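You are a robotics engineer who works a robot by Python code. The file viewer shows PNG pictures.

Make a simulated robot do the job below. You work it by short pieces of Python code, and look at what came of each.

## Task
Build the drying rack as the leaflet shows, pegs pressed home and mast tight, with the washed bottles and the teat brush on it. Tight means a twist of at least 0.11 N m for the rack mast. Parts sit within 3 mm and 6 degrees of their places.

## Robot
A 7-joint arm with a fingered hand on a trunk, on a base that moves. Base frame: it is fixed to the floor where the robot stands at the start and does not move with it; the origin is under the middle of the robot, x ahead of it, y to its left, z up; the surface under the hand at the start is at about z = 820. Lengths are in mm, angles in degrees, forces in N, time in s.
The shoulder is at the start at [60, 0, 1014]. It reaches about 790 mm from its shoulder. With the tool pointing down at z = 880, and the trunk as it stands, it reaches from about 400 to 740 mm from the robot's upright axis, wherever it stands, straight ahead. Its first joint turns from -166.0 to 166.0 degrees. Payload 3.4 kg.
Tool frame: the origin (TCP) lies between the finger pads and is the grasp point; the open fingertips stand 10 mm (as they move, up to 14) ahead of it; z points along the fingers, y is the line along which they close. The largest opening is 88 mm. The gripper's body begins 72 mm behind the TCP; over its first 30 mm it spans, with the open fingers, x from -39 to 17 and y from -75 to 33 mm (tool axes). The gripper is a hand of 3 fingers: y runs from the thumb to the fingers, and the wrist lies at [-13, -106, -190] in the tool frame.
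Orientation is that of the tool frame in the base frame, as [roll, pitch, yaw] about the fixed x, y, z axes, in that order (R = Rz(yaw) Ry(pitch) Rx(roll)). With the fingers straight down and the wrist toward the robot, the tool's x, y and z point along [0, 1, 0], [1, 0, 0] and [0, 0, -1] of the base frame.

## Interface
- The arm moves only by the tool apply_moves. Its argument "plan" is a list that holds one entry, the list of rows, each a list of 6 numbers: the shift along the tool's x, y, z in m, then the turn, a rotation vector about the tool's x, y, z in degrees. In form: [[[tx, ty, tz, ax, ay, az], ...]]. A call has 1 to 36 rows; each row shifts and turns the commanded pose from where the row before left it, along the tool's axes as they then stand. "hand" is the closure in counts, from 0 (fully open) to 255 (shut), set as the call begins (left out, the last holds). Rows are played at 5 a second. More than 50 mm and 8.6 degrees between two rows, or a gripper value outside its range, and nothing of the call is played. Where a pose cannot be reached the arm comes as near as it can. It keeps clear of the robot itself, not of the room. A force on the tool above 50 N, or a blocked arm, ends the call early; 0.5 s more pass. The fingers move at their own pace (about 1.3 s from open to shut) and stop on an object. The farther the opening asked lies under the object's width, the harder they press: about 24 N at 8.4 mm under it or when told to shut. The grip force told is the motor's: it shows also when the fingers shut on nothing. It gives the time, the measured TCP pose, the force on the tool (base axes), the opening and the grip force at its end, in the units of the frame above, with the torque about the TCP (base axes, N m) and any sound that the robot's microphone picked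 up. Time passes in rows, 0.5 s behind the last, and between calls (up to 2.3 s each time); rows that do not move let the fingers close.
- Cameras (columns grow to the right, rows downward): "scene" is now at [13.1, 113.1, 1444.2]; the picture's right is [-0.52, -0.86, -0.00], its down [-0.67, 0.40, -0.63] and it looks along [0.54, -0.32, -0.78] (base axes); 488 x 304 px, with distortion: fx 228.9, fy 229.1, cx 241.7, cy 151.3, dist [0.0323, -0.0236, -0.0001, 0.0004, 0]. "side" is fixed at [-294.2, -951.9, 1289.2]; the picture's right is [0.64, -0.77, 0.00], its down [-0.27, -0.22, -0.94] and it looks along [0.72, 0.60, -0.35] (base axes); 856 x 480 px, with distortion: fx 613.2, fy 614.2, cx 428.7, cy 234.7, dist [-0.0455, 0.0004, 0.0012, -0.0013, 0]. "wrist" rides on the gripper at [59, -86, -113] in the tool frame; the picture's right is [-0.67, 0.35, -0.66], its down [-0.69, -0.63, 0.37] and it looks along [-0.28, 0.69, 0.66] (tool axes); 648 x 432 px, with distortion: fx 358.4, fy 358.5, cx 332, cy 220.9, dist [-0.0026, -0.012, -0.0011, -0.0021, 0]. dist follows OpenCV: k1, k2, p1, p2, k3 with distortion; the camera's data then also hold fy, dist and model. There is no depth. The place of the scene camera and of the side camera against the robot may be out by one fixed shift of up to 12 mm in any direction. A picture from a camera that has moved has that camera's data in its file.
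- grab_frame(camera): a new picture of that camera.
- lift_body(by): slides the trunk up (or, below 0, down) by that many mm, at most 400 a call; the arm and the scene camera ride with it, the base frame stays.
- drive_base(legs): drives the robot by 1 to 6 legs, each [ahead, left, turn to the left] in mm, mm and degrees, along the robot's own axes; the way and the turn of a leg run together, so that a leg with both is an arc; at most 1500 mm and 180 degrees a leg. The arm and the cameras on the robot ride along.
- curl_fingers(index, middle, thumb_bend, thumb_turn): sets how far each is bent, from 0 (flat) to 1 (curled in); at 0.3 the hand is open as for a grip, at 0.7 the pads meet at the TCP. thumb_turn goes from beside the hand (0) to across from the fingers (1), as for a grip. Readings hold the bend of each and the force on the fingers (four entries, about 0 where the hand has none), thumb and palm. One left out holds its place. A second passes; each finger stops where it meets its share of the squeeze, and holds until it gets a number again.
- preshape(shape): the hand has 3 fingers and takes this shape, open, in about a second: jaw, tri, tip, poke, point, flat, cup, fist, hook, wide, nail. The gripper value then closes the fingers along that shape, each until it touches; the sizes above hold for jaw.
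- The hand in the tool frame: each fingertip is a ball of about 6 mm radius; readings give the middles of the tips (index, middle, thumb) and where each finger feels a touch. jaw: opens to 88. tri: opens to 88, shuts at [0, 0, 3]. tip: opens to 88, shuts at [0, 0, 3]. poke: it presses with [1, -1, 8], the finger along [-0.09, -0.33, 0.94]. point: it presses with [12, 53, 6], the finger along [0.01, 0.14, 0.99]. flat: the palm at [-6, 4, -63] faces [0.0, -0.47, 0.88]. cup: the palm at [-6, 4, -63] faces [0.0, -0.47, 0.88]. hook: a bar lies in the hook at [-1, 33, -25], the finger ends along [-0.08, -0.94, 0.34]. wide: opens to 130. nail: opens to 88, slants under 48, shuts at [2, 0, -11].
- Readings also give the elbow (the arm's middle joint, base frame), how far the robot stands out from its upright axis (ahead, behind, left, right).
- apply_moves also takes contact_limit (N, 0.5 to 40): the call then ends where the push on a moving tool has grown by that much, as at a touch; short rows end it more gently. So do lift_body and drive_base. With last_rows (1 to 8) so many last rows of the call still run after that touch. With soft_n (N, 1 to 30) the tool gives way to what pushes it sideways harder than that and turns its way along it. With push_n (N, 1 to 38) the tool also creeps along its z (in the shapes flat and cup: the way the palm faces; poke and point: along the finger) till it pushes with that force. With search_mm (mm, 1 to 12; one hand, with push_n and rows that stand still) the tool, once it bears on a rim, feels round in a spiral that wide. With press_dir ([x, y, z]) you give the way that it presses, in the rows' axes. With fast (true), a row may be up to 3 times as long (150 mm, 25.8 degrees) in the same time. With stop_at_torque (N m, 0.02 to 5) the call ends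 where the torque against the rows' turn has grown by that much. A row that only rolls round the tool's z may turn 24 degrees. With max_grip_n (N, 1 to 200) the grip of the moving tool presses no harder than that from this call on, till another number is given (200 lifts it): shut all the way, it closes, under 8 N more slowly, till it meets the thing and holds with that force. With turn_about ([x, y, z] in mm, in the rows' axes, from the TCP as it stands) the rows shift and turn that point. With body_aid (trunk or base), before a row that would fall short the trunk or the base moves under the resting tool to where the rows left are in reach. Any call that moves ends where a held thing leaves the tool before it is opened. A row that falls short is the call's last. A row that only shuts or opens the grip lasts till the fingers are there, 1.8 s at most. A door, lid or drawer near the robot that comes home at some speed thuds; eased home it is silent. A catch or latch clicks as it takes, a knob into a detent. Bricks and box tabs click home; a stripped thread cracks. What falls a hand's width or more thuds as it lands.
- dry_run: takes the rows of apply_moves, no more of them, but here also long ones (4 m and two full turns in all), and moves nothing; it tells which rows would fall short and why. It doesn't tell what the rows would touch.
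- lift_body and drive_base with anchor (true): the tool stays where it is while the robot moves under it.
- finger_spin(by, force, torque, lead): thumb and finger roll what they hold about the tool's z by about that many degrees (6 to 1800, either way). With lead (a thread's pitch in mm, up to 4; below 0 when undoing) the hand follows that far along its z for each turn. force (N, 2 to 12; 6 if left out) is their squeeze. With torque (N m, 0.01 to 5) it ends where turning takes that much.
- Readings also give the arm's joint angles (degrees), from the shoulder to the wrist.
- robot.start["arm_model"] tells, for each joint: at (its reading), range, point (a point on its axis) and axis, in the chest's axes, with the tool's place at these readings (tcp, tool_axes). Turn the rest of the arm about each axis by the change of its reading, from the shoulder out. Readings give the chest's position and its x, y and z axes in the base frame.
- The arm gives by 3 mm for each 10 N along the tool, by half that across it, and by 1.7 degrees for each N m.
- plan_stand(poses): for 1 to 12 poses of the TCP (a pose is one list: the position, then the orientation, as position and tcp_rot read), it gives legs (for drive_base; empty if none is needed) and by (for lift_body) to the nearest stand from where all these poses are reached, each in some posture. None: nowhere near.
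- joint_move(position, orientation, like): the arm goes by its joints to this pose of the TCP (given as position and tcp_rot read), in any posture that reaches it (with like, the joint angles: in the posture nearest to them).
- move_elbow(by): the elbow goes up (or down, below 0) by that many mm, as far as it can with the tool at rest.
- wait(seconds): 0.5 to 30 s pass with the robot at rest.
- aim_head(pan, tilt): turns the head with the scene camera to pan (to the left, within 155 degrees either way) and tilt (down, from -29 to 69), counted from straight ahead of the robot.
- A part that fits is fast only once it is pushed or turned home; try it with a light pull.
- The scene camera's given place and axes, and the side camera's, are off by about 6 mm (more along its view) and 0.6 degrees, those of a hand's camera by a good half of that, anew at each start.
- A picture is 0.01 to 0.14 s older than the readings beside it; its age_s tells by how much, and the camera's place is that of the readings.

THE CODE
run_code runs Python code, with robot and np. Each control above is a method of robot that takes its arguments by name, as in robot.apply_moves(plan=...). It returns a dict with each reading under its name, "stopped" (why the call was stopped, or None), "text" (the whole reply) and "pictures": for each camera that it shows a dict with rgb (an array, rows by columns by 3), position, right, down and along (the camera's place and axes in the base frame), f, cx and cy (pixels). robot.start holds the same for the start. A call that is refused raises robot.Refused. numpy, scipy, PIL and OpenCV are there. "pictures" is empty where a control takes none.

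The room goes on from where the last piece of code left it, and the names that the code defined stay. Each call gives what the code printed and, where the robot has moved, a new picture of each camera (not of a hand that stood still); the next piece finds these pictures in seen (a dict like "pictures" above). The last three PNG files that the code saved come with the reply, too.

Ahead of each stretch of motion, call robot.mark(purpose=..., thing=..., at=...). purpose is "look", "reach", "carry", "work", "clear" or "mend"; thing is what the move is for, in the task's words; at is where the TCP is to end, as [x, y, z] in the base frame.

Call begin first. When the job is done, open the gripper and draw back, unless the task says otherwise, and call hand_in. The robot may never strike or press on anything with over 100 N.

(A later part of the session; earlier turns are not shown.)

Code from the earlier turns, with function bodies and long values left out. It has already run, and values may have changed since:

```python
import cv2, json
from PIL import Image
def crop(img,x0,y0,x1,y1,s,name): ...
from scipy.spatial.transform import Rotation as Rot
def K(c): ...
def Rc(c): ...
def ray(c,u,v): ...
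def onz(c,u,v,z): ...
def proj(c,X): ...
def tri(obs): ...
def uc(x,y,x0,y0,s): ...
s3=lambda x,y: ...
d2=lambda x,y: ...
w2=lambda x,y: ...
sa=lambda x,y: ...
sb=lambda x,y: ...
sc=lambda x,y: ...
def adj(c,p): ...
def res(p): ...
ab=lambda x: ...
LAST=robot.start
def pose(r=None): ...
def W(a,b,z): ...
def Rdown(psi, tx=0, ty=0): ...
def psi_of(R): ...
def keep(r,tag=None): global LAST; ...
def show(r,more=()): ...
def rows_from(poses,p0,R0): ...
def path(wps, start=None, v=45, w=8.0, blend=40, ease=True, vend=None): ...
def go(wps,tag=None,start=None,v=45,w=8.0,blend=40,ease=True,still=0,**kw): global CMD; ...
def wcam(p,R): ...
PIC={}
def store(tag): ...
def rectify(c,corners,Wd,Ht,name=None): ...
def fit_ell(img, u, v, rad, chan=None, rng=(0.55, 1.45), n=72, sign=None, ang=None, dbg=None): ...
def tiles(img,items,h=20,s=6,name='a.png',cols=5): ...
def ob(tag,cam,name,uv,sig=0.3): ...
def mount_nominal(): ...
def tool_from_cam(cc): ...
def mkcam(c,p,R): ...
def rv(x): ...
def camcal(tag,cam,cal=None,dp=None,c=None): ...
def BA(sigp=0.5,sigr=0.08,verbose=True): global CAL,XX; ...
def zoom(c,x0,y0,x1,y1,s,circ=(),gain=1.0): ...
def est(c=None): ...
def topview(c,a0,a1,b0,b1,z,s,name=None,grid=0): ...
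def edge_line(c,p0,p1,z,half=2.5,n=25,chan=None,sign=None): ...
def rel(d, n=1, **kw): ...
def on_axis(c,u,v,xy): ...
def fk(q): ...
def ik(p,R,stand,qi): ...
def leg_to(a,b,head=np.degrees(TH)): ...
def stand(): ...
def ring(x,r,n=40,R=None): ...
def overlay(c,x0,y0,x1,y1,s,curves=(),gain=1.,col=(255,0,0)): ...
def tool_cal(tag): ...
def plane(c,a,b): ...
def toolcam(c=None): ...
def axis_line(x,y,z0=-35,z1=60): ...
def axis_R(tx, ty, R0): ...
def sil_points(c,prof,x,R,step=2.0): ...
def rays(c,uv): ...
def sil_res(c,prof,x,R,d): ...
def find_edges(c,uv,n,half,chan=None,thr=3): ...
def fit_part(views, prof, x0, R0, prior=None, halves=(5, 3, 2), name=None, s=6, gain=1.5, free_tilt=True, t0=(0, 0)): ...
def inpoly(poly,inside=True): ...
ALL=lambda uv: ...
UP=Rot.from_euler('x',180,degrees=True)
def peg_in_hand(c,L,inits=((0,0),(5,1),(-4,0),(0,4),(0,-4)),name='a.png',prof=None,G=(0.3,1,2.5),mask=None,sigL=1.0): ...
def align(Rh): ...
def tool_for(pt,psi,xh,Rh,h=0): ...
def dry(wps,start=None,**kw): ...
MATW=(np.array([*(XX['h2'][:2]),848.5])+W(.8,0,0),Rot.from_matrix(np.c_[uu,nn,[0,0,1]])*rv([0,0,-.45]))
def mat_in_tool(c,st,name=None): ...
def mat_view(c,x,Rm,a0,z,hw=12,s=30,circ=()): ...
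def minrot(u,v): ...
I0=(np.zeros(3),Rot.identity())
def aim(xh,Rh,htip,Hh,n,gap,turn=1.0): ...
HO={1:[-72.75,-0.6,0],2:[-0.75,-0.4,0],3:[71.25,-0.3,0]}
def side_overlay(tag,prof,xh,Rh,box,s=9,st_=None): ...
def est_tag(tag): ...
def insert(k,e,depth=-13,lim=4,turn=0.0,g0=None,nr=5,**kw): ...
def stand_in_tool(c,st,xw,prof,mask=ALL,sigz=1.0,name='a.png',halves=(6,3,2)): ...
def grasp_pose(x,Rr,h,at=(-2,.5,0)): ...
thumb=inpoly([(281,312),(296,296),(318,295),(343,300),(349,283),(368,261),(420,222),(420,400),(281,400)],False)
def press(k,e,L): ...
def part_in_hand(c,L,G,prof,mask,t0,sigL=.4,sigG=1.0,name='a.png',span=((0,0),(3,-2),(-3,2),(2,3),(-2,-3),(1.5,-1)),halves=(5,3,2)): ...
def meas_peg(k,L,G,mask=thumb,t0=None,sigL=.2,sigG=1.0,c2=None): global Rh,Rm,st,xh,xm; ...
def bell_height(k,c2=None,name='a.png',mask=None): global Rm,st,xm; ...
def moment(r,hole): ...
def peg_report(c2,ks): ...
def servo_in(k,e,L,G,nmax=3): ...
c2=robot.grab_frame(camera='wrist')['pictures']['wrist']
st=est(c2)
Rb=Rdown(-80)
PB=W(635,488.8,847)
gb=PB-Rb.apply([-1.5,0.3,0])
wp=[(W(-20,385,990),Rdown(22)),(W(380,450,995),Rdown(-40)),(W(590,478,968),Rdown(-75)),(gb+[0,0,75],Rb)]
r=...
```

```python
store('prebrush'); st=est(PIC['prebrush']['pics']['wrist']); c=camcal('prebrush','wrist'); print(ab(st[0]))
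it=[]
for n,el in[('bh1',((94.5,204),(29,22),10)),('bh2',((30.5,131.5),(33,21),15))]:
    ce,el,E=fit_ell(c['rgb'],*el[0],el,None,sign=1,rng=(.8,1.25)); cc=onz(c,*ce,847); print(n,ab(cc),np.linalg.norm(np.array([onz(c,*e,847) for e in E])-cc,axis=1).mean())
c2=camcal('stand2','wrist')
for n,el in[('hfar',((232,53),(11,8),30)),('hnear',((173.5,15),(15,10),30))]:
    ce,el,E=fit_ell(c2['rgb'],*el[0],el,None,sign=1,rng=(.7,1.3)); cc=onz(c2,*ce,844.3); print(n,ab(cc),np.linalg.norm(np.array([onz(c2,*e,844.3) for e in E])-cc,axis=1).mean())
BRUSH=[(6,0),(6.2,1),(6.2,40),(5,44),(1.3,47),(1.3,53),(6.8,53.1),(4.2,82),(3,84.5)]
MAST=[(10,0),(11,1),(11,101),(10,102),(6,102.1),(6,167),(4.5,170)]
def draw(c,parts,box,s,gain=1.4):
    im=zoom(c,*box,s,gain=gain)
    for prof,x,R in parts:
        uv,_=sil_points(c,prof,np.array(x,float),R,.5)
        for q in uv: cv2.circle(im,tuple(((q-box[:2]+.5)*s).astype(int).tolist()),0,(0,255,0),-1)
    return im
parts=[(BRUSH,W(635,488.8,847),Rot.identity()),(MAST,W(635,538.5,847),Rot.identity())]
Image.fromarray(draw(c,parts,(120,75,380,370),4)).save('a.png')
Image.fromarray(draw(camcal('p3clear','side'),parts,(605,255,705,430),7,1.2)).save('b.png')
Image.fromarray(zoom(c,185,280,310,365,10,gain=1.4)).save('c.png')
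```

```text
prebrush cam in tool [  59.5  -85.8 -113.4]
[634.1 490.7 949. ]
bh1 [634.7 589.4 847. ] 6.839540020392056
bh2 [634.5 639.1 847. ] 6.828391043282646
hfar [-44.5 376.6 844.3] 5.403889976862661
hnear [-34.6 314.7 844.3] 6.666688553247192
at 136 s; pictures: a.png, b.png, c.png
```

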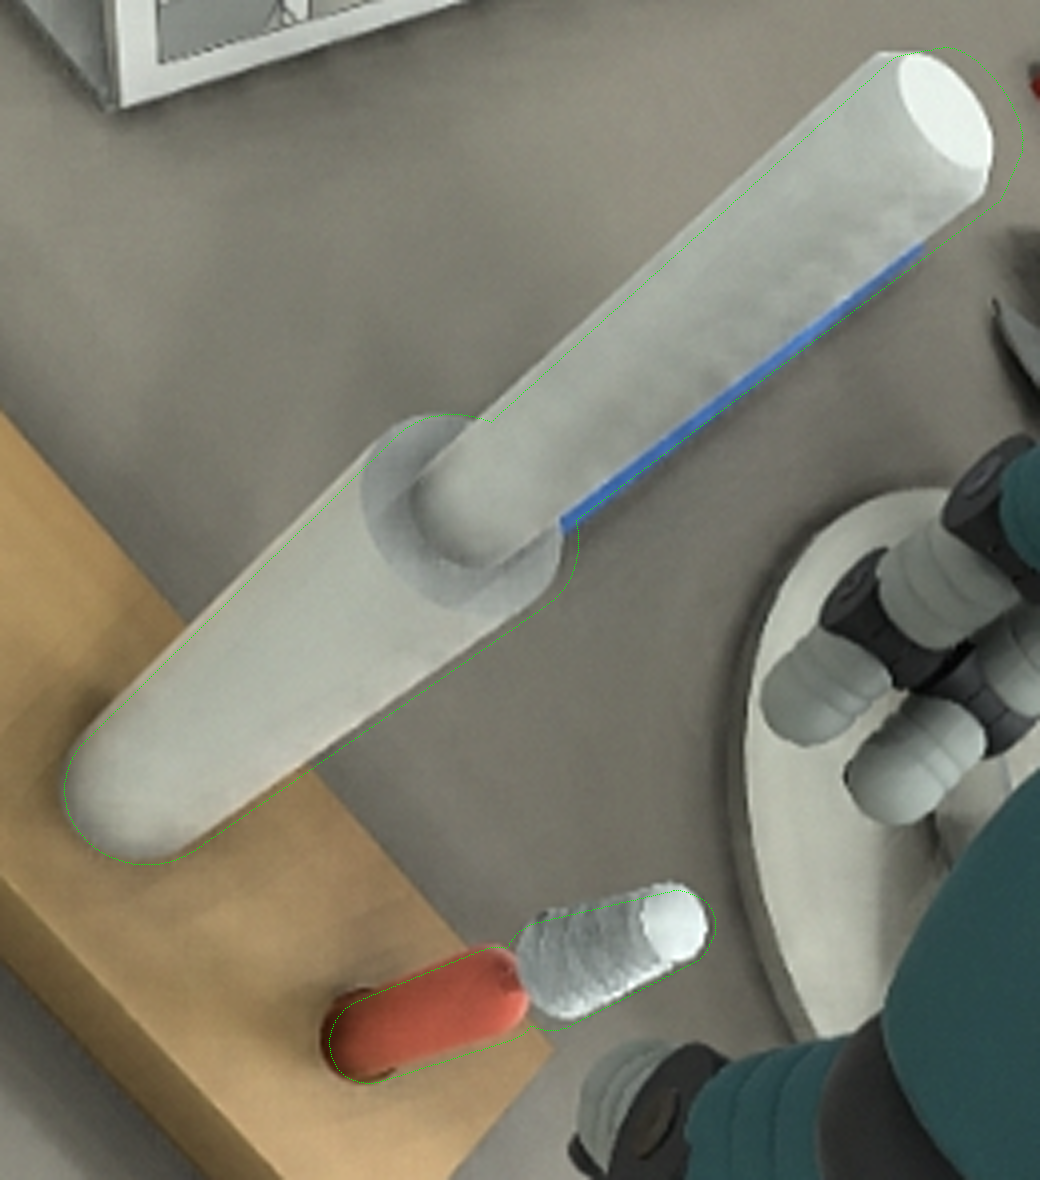

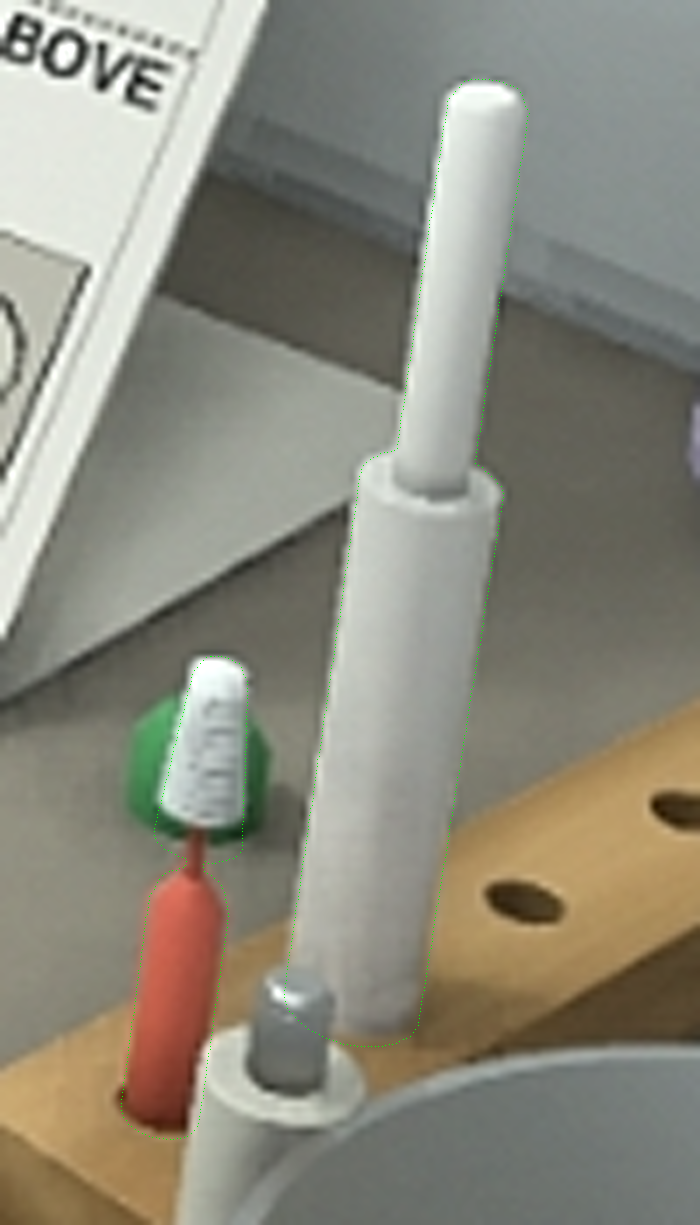

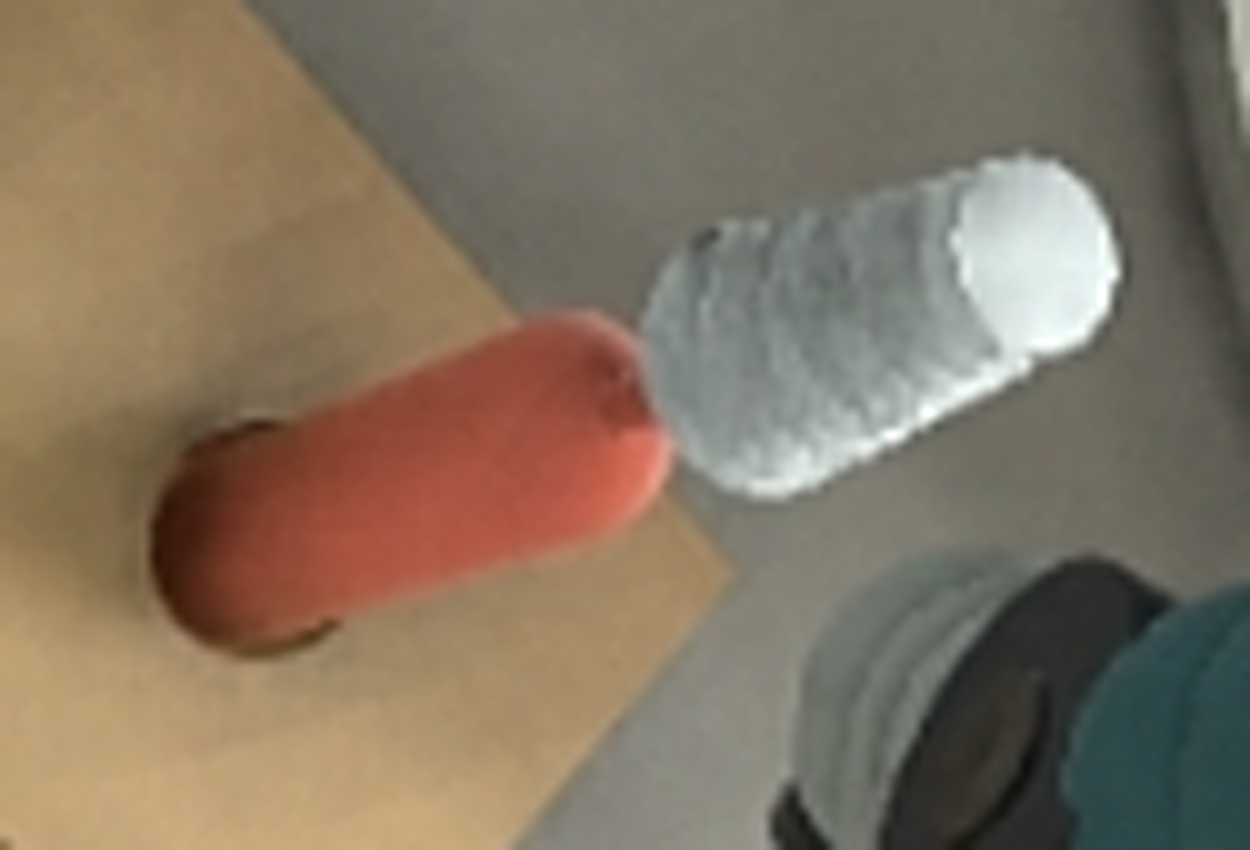

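```python
BRUSH=[(6,0),(6,40),(5,43.5),(1.3,47),(1.3,56),(6.6,56.5),(4.3,83),(3.8,84)]
MAST=[(9.5,0),(10.5,1),(10.5,100.5),(10,101),(6,101.1),(6,165),(4.3,167.5)]
x,Rr=stand_in_tool(seen['wrist'],st,W(634.8,489,847),BRUSH,name='b.png',sigz=.6,halves=(4,2,1.5))
xms,_=stand_in_tool(seen['wrist'],st,W(634.8,539,847),MAST,name='c.png',sigz=.6,halves=(5,3,2))
tg=grasp_pose(x,st[1].inv(),31.5,at=(-1.3,.3,0)); print(tg[0])
r=go([(tg[0]*[1,1,.25],tg[1]),tg],'brdown',start=I0,v=20,blend=5,still=1)
c2=robot.grab_frame(camera='wrist')['pictures']['wrist']; st=est(c2)
openmask2=inpoly([(262,335),(300,330),(343,305),(350,283),(368,261),(420,222),(420,400),(262,400)],False)
x,Rr=stand_in_tool(c2,st,W(634.8,489,847),BRUSH,mask=lambda uv:openmask2(uv)&(uv[:,0]>285),sigz=.6,halves=(5,3,2))
```

```text
fit origin [-0.24, -0.37, 102.03] up [-0.1, -0.1, -57.3] rms 0.20 [127]
in tool [ -0.2  -0.4 102. ] world [633.8 490.2 847. ] shift [-1.   1.2 -0. ]
fit origin [48.33, 7.7, 100.14] up [-0.1, -0.5, -57.3] rms 0.14 [335]
in tool [ 48.3   7.7 100.1] world [633.2 539.5 848.8] shift [-1.6  0.5  1.8]
[ 1.  -0.7 70.5]
t 137.5 stop: None | ab [631.8 491.  878.6] psi -79.9 z-axis [-0.1 -0.1] F [-0.   0.8  0. ] T [0.01, 0.02, -0.02] w 41.0 gf 0.1
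fit origin [-2.68, 2.61, 32.55] up [-0.2, -0.2, -57.3] rms 0.11 [101]
in tool [-2.7  2.6 32.6] world [635.6 488.1 846.6] shift [ 0.8 -0.9 -0.4]
at 137 s; pictures: scene, wrist, side, b.png, c.png, a.png
```

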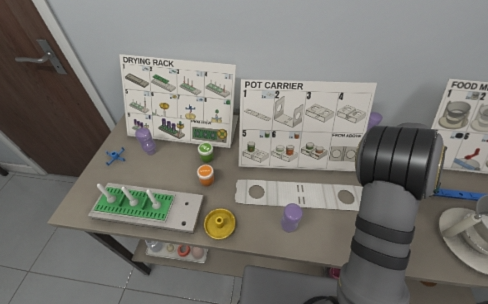

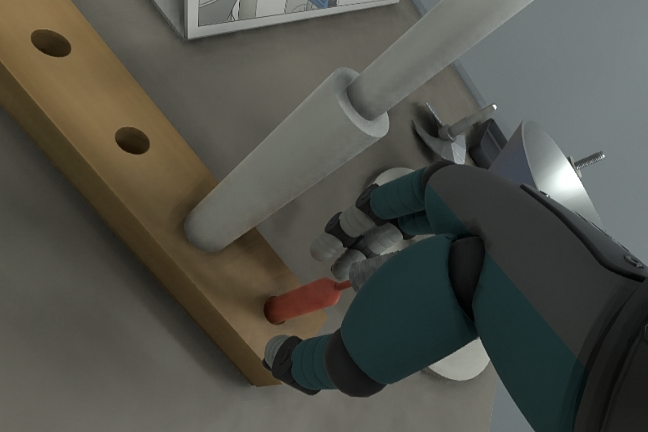

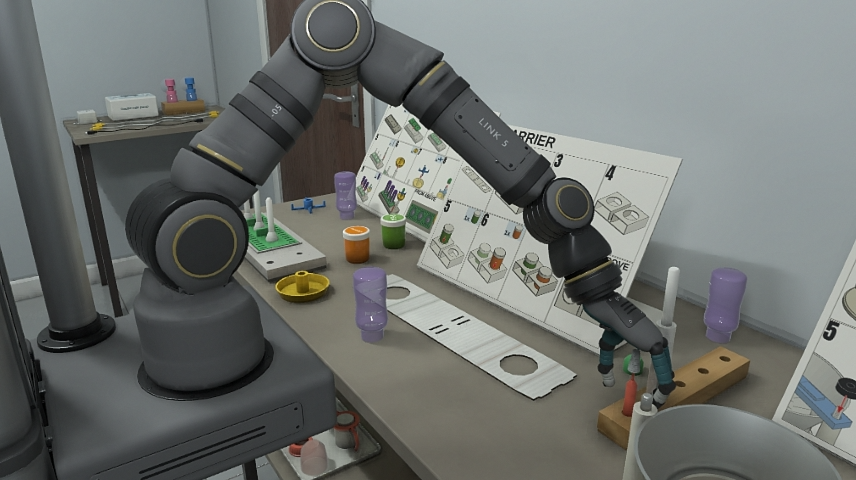

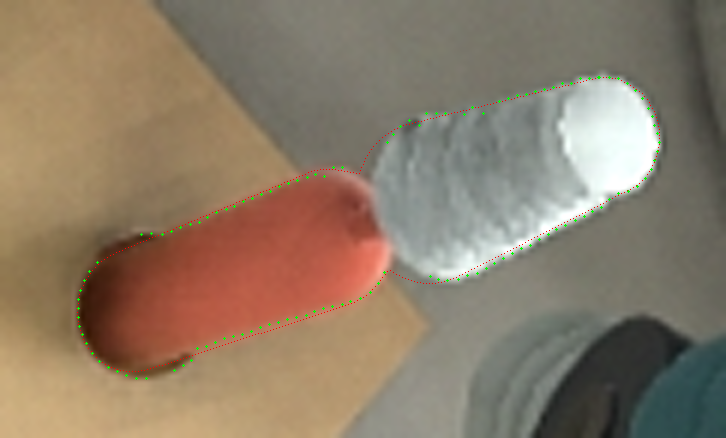

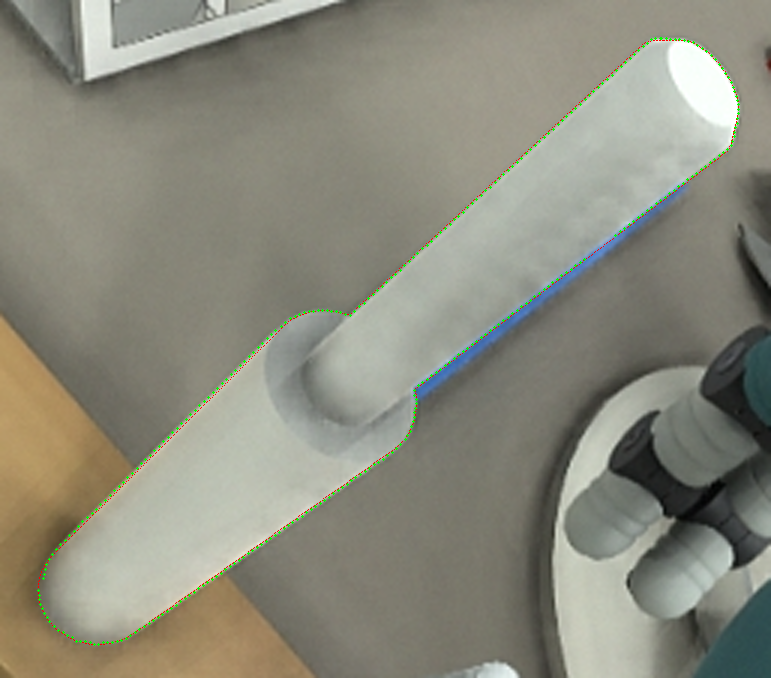

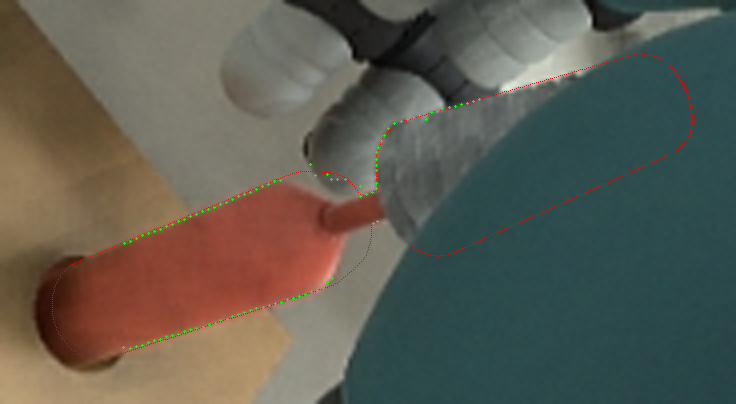

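```python
store('brdown')
r=keep(robot.apply_moves(plan=[[[-0.0009,0.0014,0,0,0,0]]+[[0]*6]*7],hand=255,max_grip_n=6)); show(r,['finger forces','fingertips'])
for _ in range(3):
    if r['finger forces'][4]>2: break
    r=keep(robot.wait(seconds=0.6)); show(r,['finger forces','fingertips'])
if min(r['finger forces'][0],r['finger forces'][1])>.6 and r['finger forces'][4]>2:
    robot.mark(purpose='carry',thing='teat brush',at=[float(v) for v in W(-35,314.6,875)])
    r=rel((0,0,36),4,contact_limit=6,more=['finger forces','fingertips'])
```

```text
brdown cam in tool [  58.4  -85.4 -113.9]
t 139.6 stop: None | ab [634.8 490.  879.7] psi -79.9 z-axis [-0.1 -0.1] F [-0.3  0.2 -0.1] T [-0.03, -0.01, -0.02] w 5.4 gf 3.4
   finger forces [0.2, 0.6, 0.0, 0.0, 0.6, 0.1]
   fingertips [[5.1, 10.5, 3.3], [-10.1, 4.5, 4.4], [-0.9, -12.8, 3.3]]
   > touch: [-, [-4.4, 2.0, 4.1], [0.1, -6.6, 2.3]]
t 140.2 stop: None | ab [634.7 490.  879.6] psi -79.9 z-axis [-0.1 -0.1] F [-0.1  0.1 -0.2] T [-0.02, -0.02, -0.03] w 3.6 gf 4.2
   finger forces [3.2, 0.7, 0.0, 0.0, 3.8, 0.0]
   fingertips [[5.1, 9.3, 3.2], [-10.2, 5.1, 2.7], [0.0, -11.8, 2.9]]
   > touch: [[2.8, 5.7, 2.6], [-5.7, 2.2, 3.3], [-0.3, -6.0, 3.1]]
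t 142.2 stop: None | ab [633.6 489.2 915.1] psi -79.9 z-axis [-0.1 -0.1] F [-0.3  0.  -0.2] T [0.0, 0.0, -0.03] w 3.7 gf 4.6
   finger forces [3.6, 0.9, 0.0, 0.0, 4.0, 0.0]
   fingertips [[5.1, 9.3, 3.2], [-10.2, 5.1, 2.7], [-0.6, -10.7, 3.2]]
   > touch: [[3.2, 5.0, 2.5], [-5.0, 2.4, 3.1], [-0.1, -5.3, 3.1]]
at 142 s; pictures: scene, wrist, side
```

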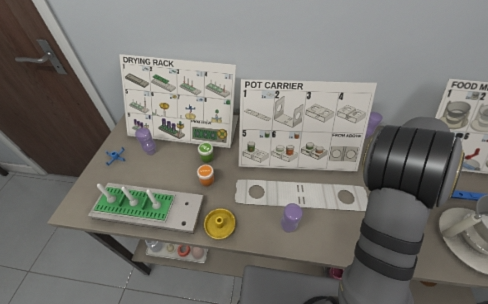

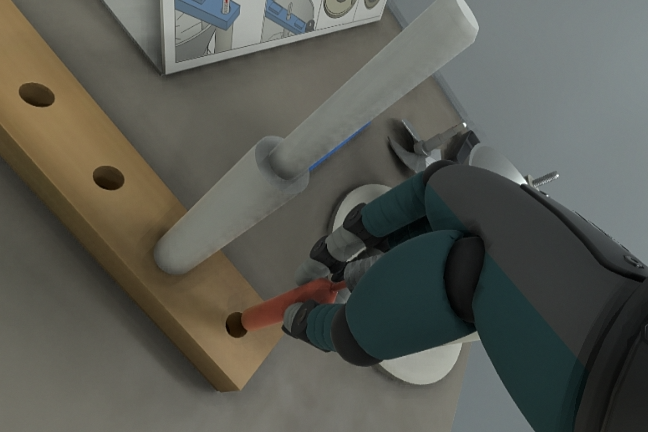

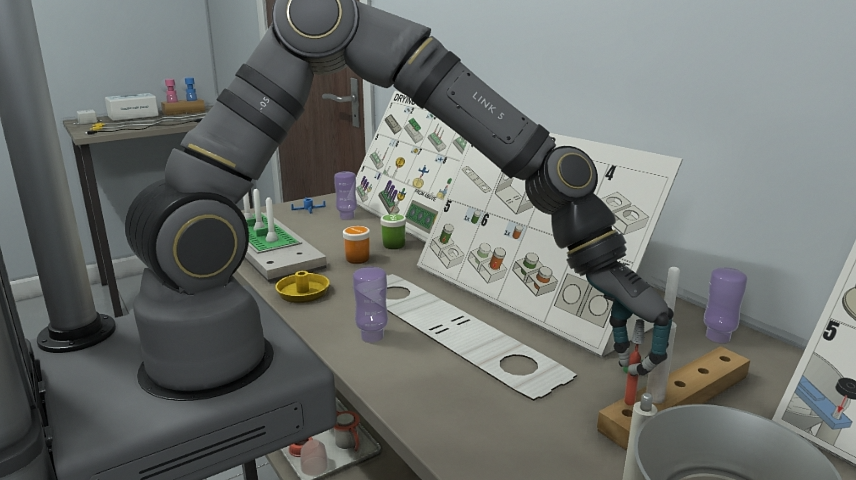

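```python
store('brup'); st=est(PIC['brup']['pics']['wrist']); p,R=st
BRUSH=[(4.5,-22),(5.7,-20.5),(5.8,37),(4.6,40.5),(1.3,44),(1.3,56),(6.4,56.5),(4.2,83),(3.8,84)]
xh=np.array([-1,0,32.5]); Rh=UP
Image.fromarray(draw(toolcam(),[(BRUSH,xh,Rh)],(220,240,390,345),7,1.7)).save('a.png')
Image.fromarray(draw(camcal('brup','side'),[(BRUSH,p+R.apply(xh),R*Rh)],(605,310,675,425),9,1.2)).save('b.png')
```

```text
brup cam in tool [  60.   -86.3 -112.6]
at 142 s; pictures: a.png, b.png
```

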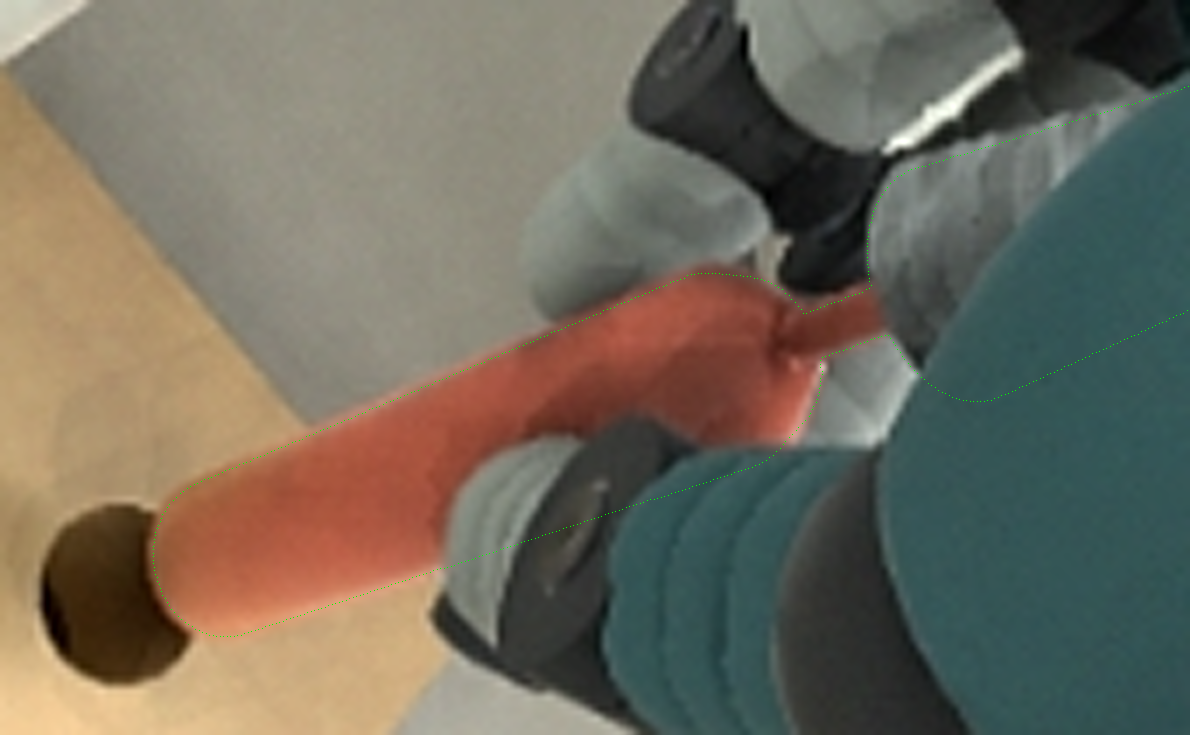

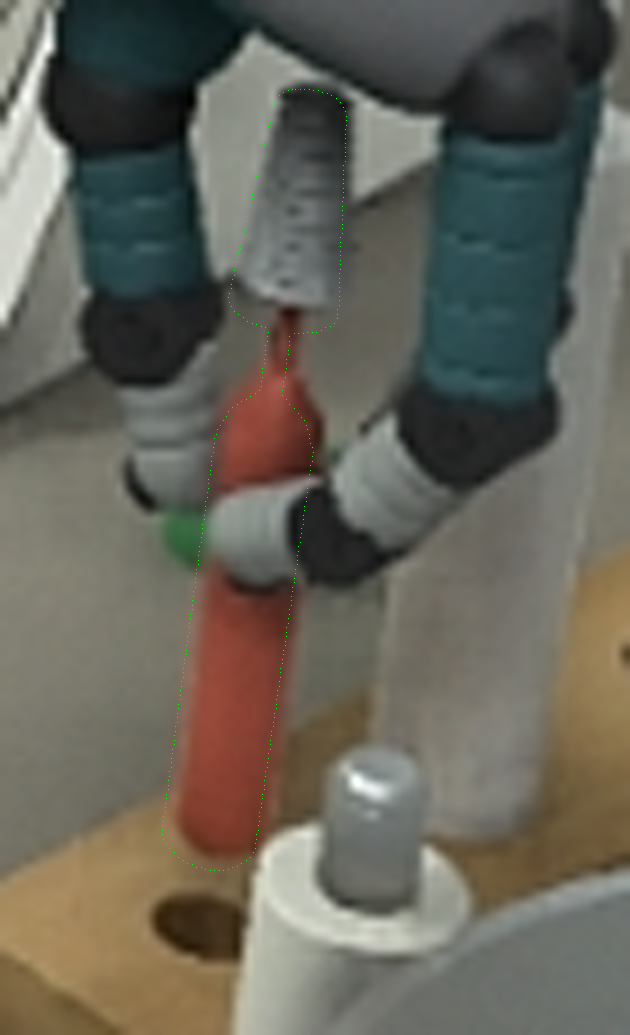

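```python
HN=XX['hnear']; ZT=844.3
wp=[(W(590,478,965),Rdown(-75)),(W(380,450,990),Rdown(-45)),(W(40,350,965),Rdown(5)),tool_for([HN[0],HN[1],ZT+40],18,xh,Rh,-22),tool_for([HN[0],HN[1],ZT+14],18,xh,Rh,-22)]
q=np.array(LAST['joint angles'])
for p_,R_ in wp: q,e_=ik(p_,R_,(343,44,1063),q); print(q,round(e_,1))
if dry(wp,st,blend=30):
    r=go(wp,'brhover',start=st,blend=30,still=1); show(r,['joint angles','finger forces','fingertips'])
```

```text
[ 18.1  13.2  -6.4 112.7 -45.8  38.4  83.9] 0.0
[ -4.8 -10.5   1.5 134.6 -45.9  40.4  83.1] 0.0
[-59.1   3.5   4.4 125.  -50.5  42.2  94.3] 0.0
[-70.3  14.    1.2 117.2 -53.5  37.4  94. ] 0.0
[-71.4  17.6  -0.  118.2 -58.3  34.7 100.1] 0.0
18 every row is in reach

t 147.2 stop: None | ab [-34.4 313.4 911.6] psi 18.1 z-axis [-0.4  0.4] F [0.1 0.1 0.5] T [0.05, -0.02, 0.0] w 4.8 gf 4.2
   > touch: [[4.1, 5.4, 3.0], [-4.0, 3.4, 3.3], [0.7, -6.3, 3.4]]
t 147.2 stop: None | ab [-34.4 313.4 911.6] psi 18.1 z-axis [-0.4  0.4] F [0.1 0.1 0.5] T [0.05, -0.02, 0.0] w 4.8 gf 4.2
   joint angles [-79.1, 17.8, -8.6, 118.8, -56.6, 32.2, 99.6]
   finger forces [4.3, 0.8, 0.0, 0.0, 4.3, 0.1]
   fingertips [[5.0, 8.8, 3.5], [-9.2, 4.8, 3.1], [0.9, -10.0, 2.0]]
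   > touch: [[4.1, 5.4, 3.0], [-4.0, 3.4, 3.3], [0.7, -6.3, 3.4]]
at 147 s; pictures: scene, wrist, side
```

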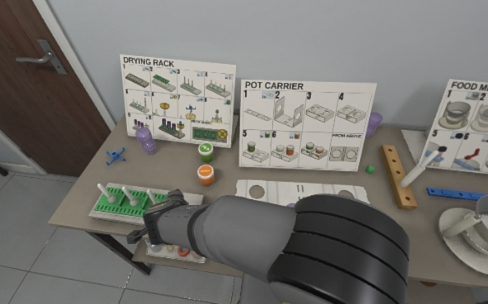

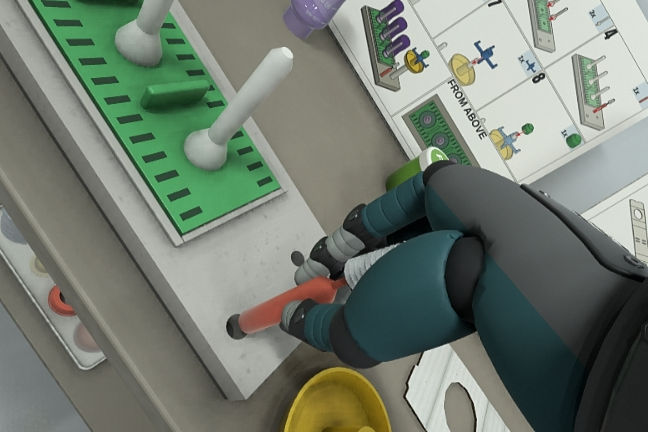

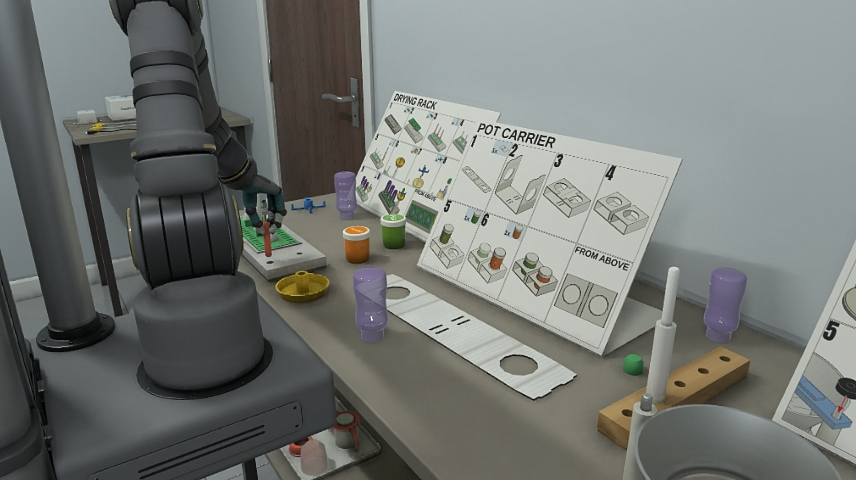

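```python
store('brhover'); c2=seen['wrist']; st=est(PIC['brhover']['pics']['wrist'])
xm,Rm=mat_in_tool(c2,st)
HO['near']=list(MATW[1].inv().apply(XX['hnear']-MATW[0])); HO['far']=list(MATW[1].inv().apply(XX['hfar']-MATW[0])); print(HO)
brmask=lambda uv:thumb(uv)&(uv[:,0]<335)&~((uv[:,0]>296)&(uv[:,0]<312)&(uv[:,1]<292))
def brush_fit(c2,L=32.3):
    return part_in_hand(c2,L,(-0.7,0.2,2.7),BRUSH[:5],brmask,(0,0),sigL=.3,sigG=.6,span=((0,0),(2,2),(-2,-2)))
xh,Rh=brush_fit(c2)
def plane_view(c,xm,Rm,pt,hw=14,s=25,circ=()):
    tc=toolcam(c); pt=np.array(pt,float); im=rectify(tc,[xm+Rm.apply(pt+[i*hw,j*hw,0]) for i,j in((-1,1),(1,1),(1,-1),(-1,-1))],2*hw*s+1,2*hw*s+1)
    for (da,db,r) in circ: cv2.circle(im,(int((hw+da)*s),int((hw-db)*s)),int(r*s),(255,0,0),1)
    return im
Image.fromarray(np.hstack([plane_view(c2,xm,Rm,HO['near'],circ=[(0,0,6.7)]),plane_view(c2,xm,Rm,HO['far'],circ=[(0,0,5.5)])])).save('b.png')
print('tip',Rm.inv().apply(xh+Rh.apply([0,0,-22])-xm)-HO['near'],'tilt',Rm.inv().apply(Rh.as_matrix()[:,2])*57.3)
```

```text
brhover cam in tool [  60.2  -86.5 -113.7]
slots 17 corr [-0.31, -0.63, -0.44, -0.04, 0.26, -0.18] rms px 0.13
{1: [-72.75, -0.6, 0], 2: [-0.5, -0.3, 0], 3: [71.6, -0.2, 0], 'near': [np.float64(166.77397145370756), np.float64(-39.724869437908914), np.float64(-4.324019314087309)], 'far': [np.float64(156.90804641927917), np.float64(22.053182949012253), np.float64(-4.322787106909573)]}
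fit origin [-0.1, -1.28, 32.28] up [-0.1, 3.2, -57.2] rms 0.10 [90]
at grip [-0.2  0.3  2.7] tip [-0.1 -2.5 54.2]
tip [-0.  -3.3 13.8] tilt [-0.8  2.6 57.2]
at 147 s; pictures: a.png, b.png
```

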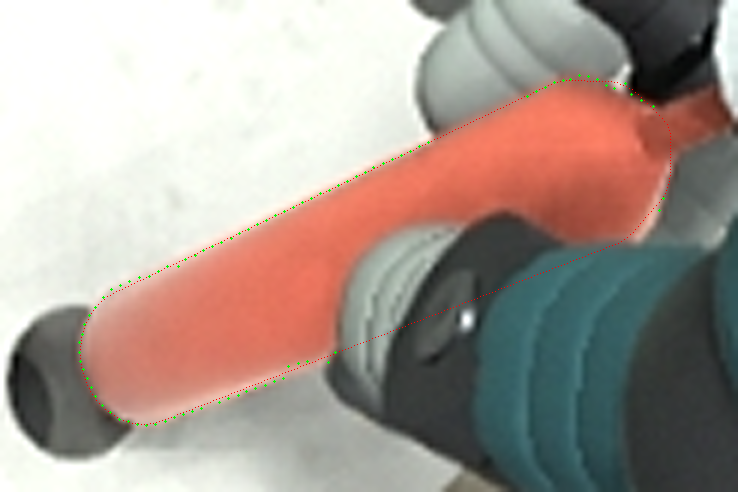

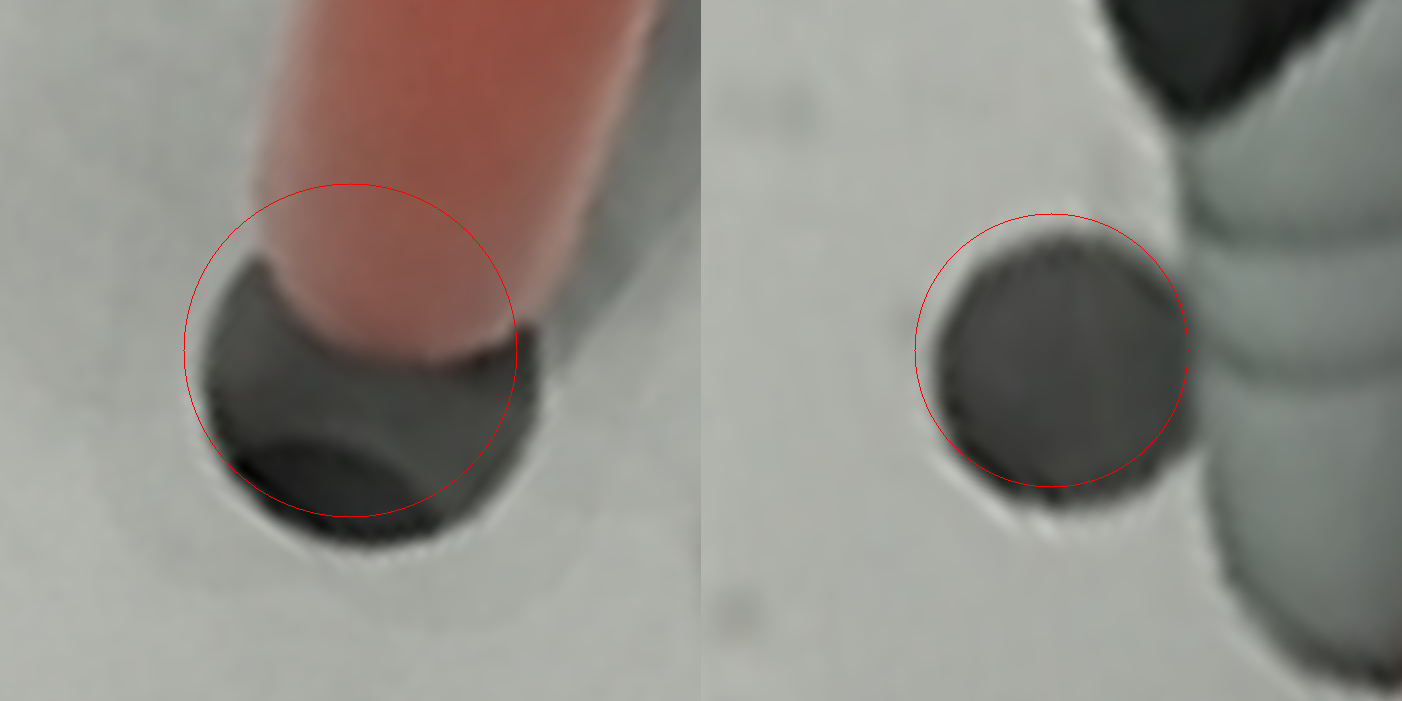

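```python
HO['near']=[167.6,-41.0,-4.3]; HO['far']=[157.75,21.2,-4.3]
def errs(k,ht): 
    e=Rm.inv().apply(xh+Rh.apply([0,0,ht])-xm)-HO[k]; print('tip',e,'tilt',Rm.inv().apply(Rh.as_matrix()[:,2])*57.3); return e
n=Rm.as_matrix()[:,2]; tg=aim(xh,Rh,-22,xm+Rm.apply(np.array(HO['near'])+[0,-.5,0]),n,3.5,.8)
r=go([tg],'braim',start=I0,v=6,w=3)
c2=robot.grab_frame(camera='wrist')['pictures']['wrist']; st=est(c2); xm,Rm=mat_in_tool(c2,st); xh,Rh=brush_fit(c2); e=errs('near',-22)
if np.hypot(*e[:2])<2:
    n=Rm.as_matrix()[:,2]; d=-Rm.apply([*(e[:2]*.8),0])
    r=keep(robot.apply_moves(plan=[rows_from([(d-n*(.5+3.2*i),Rot.identity()) for i in range(0,9)],*I0)],contact_limit=2.5)); show(r,['finger forces'])
    c2=robot.grab_frame(camera='wrist')['pictures']['wrist']; st=est(c2); xm,Rm=mat_in_tool(c2,st); e=errs('near',-22)
```

```text
t 148.0 stop: None | ab [-33.5 312.8 903.1] psi 18.2 z-axis [-0.5  2.5] F [-0.3 -0.3 -0.1] T [0.02, 0.0, 0.02] w 5.4 gf 4.2
   > touch: [[3.9, 7.1, 2.8], [-3.3, 3.3, 3.1], [1.2, -5.2, 2.1]]
slots 16 corr [-0.04, -0.25, -0.42, -0.12, 0.11, -0.29] rms px 0.13
fit origin [-0.63, -1.62, 32.27] up [0.4, 4.2, -57.1] rms 0.14 [83]
at grip [-0.4  0.6  2.8] tip [-0.8 -3.2 54.2]
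tip [ 1.6 -0.9  4.7] tilt [-1.4  1.4 57.3]
t 150.5 stop: stopped in row 9: the force on the tool changed by as much as was asked; the commanded pose now lies on the row's line, as far along as the tool got | ab [-34.3 315.9 881. ] psi 18.2 z-axis [-0.5  2.5] F [-0.6 -0.5  2. ] T [0.0, 0.03, 0.0] w 2.7 gf 5.2
   finger forces [4.9, 1.1, 0.1, 0.0, 5.4, 0.1]
   > touch: [[2.6, 5.1, 4.2], [-4.7, 3.9, 3.0], [1.0, -6.1, 3.3]]
slots 14 corr [0.0, -0.63, -0.1, 0.03, 0.12, -0.26] rms px 0.15
tip [  0.1   1.1 -17.2] tilt [-1.3  1.4 57.3]
at 150 s; pictures: scene, wrist, side, a.png
```

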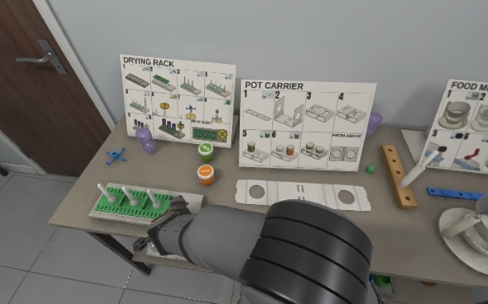

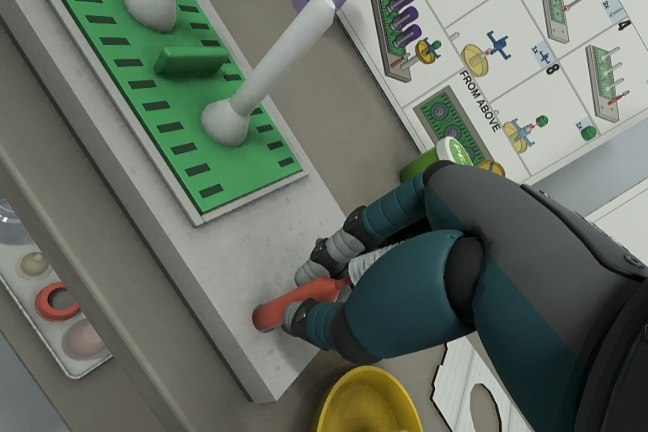

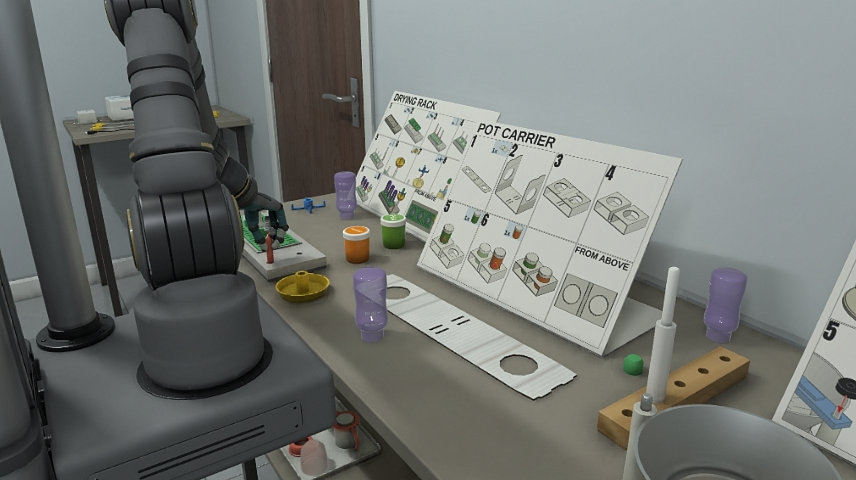

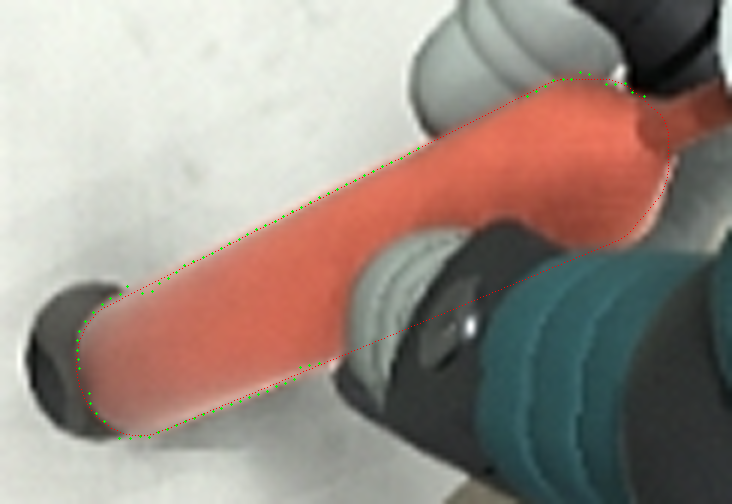

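```python
robot.mark(purpose='clear',thing='teat brush',at=[float(v) for v in W(-34,316,965)])
r=keep(robot.apply_moves(plan=[[[0]*6]*2],hand=135,max_grip_n=200)); show(r,['finger forces','fingertips'])
st=est(); p,R=st
r=go([(p+[0,0,95],R)],'brclear',start=st,v=35)
robot.mark(purpose='reach',thing='rack mast',at=[float(v) for v in W(634,539,985)])
r=keep(robot.preshape(shape='tip')); show(r,['fingertips','bend'])
```

```text
t 152.2 stop: None | ab [-34.4 316.1 880.5] psi 18.2 z-axis [-0.5  2.5] F [-0.6  0.1  0.2] T [0.01, -0.01, 0.04] w 40.4 gf 0.0
   finger forces [0.0, 0.0, 0.1, 0.0, 0.0, 0.0]
   fingertips [[5.1, 26.8, 5.0], [-8.4, 25.8, 2.9], [0.6, -27.4, 1.5]]
t 153.5 stop: None | ab [-33.9 314.8 976.9] psi 18.2 z-axis [-0.5  2.5] F [-1.1 -0.5  0.3] T [-0.01, 0.03, 0.01] w 40.4 gf 0.0
t 154.4 stop: None | ab [-34.  314.9 977. ] psi 18.2 z-axis [-0.5  2.5] F [0.  0.  0.4] T [0.0, -0.02, -0.02] w 77.5 gf 0.0
   fingertips [[0.1, 48.9, 2.3], [-6.5, -3.0, -37.6], [-0.1, -50.2, 0.7]]
   bend [0.31, 0.91, 0.34, 0.98]
at 154 s; pictures: scene, wrist, side
```

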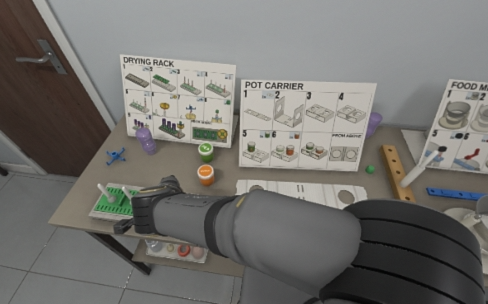

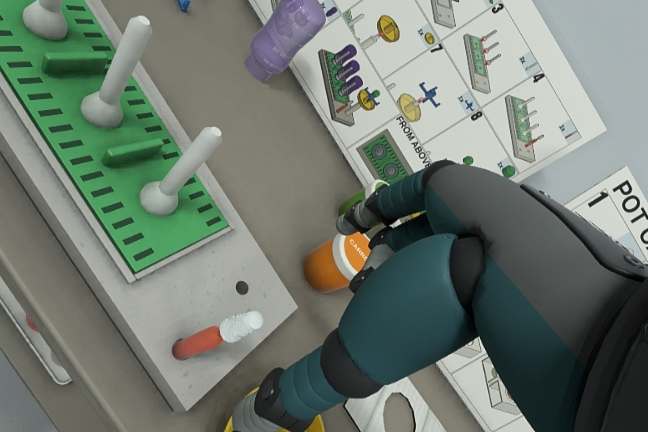

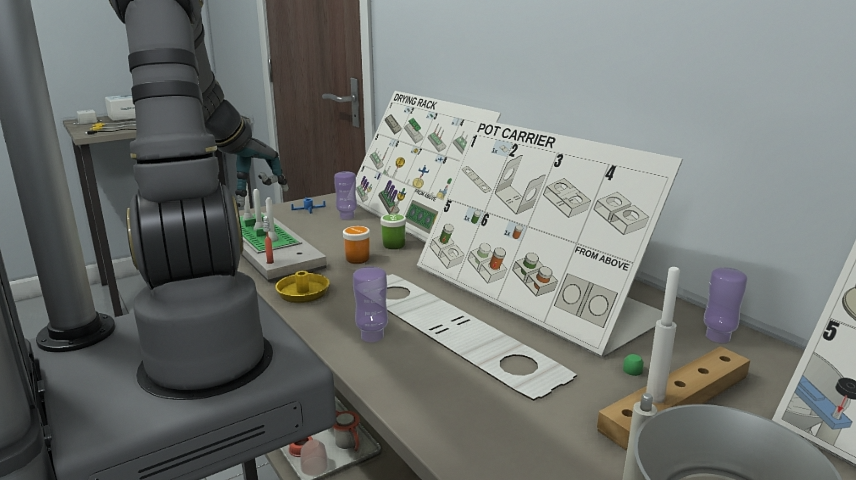

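```python
store('brclear'); c2=seen['wrist']; st=est(PIC['brclear']['pics']['wrist']); xm,Rm=mat_in_tool(c2,st); tc=toolcam(c2)
ce,el,E=fit_ell(c2['rgb'],242,288,7,None,sign=1); o,d=ray(tc,*ce); n=Rm.as_matrix()[:,2]; q=o+d*((xm-4.3*n-o)@n)/(d@n); print('far hole in mat',Rm.inv().apply(q-xm),HO['far'])
x,R=fit_part([(tc,lambda uv:uv[:,0]>186,1)],[(5.8,0)]+BRUSH[2:],xm+Rm.apply(np.array(HO['near'])+[0,0,5]),Rm,name='a.png',prior=lambda x,R:(Rm.inv().apply(x-xm)-HO['near']-np.array([0,0,5]))/[.7,.7,2],halves=(4,2))
print('brush',Rm.inv().apply(x-xm)-HO['near'],Rm.inv().apply(R.as_matrix()[:,2])*57.3)
PM=W(634.3,539,848.3); Rmast=Rdown(-62)
wp=[(W(60,360,1030),Rdown(5)),(W(400,470,1048),Rdown(-40)),(W(634.3,539,1046),Rmast)]
if dry(wp,st,blend=40):
    r=go(wp,'premast',start=st,blend=40,still=1,hand=125); show(r,['joint angles','fingertips'])
```

```text
brclear cam in tool [  59.6  -87.  -112. ]
slots 21 corr [-0.17, -0.36, -0.36, -0.03, 0.2, -0.14] rms px 0.13
far hole in mat [157.8  21.3  -4.3] [157.75, 21.2, -4.3]
fit origin [0.73, -6.23, 122.98] up [0.9, 0.6, -57.3] rms 0.14 [109]
brush [0.1 0.4 9.2] [-0.8 -2.3 57.2]
18 every row is in reach

t 161.4 stop: None | ab [ 634.9  540.9 1039.4] psi -61.9 z-axis [-0.6 -0.1] F [-0.5 -0.7 -0.1] T [0.03, 0.02, 0.0] w 43.9 gf 0.2
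t 161.4 stop: None | ab [ 634.9  540.9 1039.4] psi -61.9 z-axis [-0.6 -0.1] F [-0.5 -0.7 -0.1] T [0.03, 0.02, 0.0] w 43.9 gf 0.2
   joint angles [-8.4, 28.2, -48.9, 87.5, 5.0, 40.4, 28.2]
   fingertips [[-0.4, 27.8, 2.3], [-7.5, -2.2, -40.3], [-0.3, -29.0, 3.1]]
at 161 s; pictures: scene, wrist, side, a.png
```

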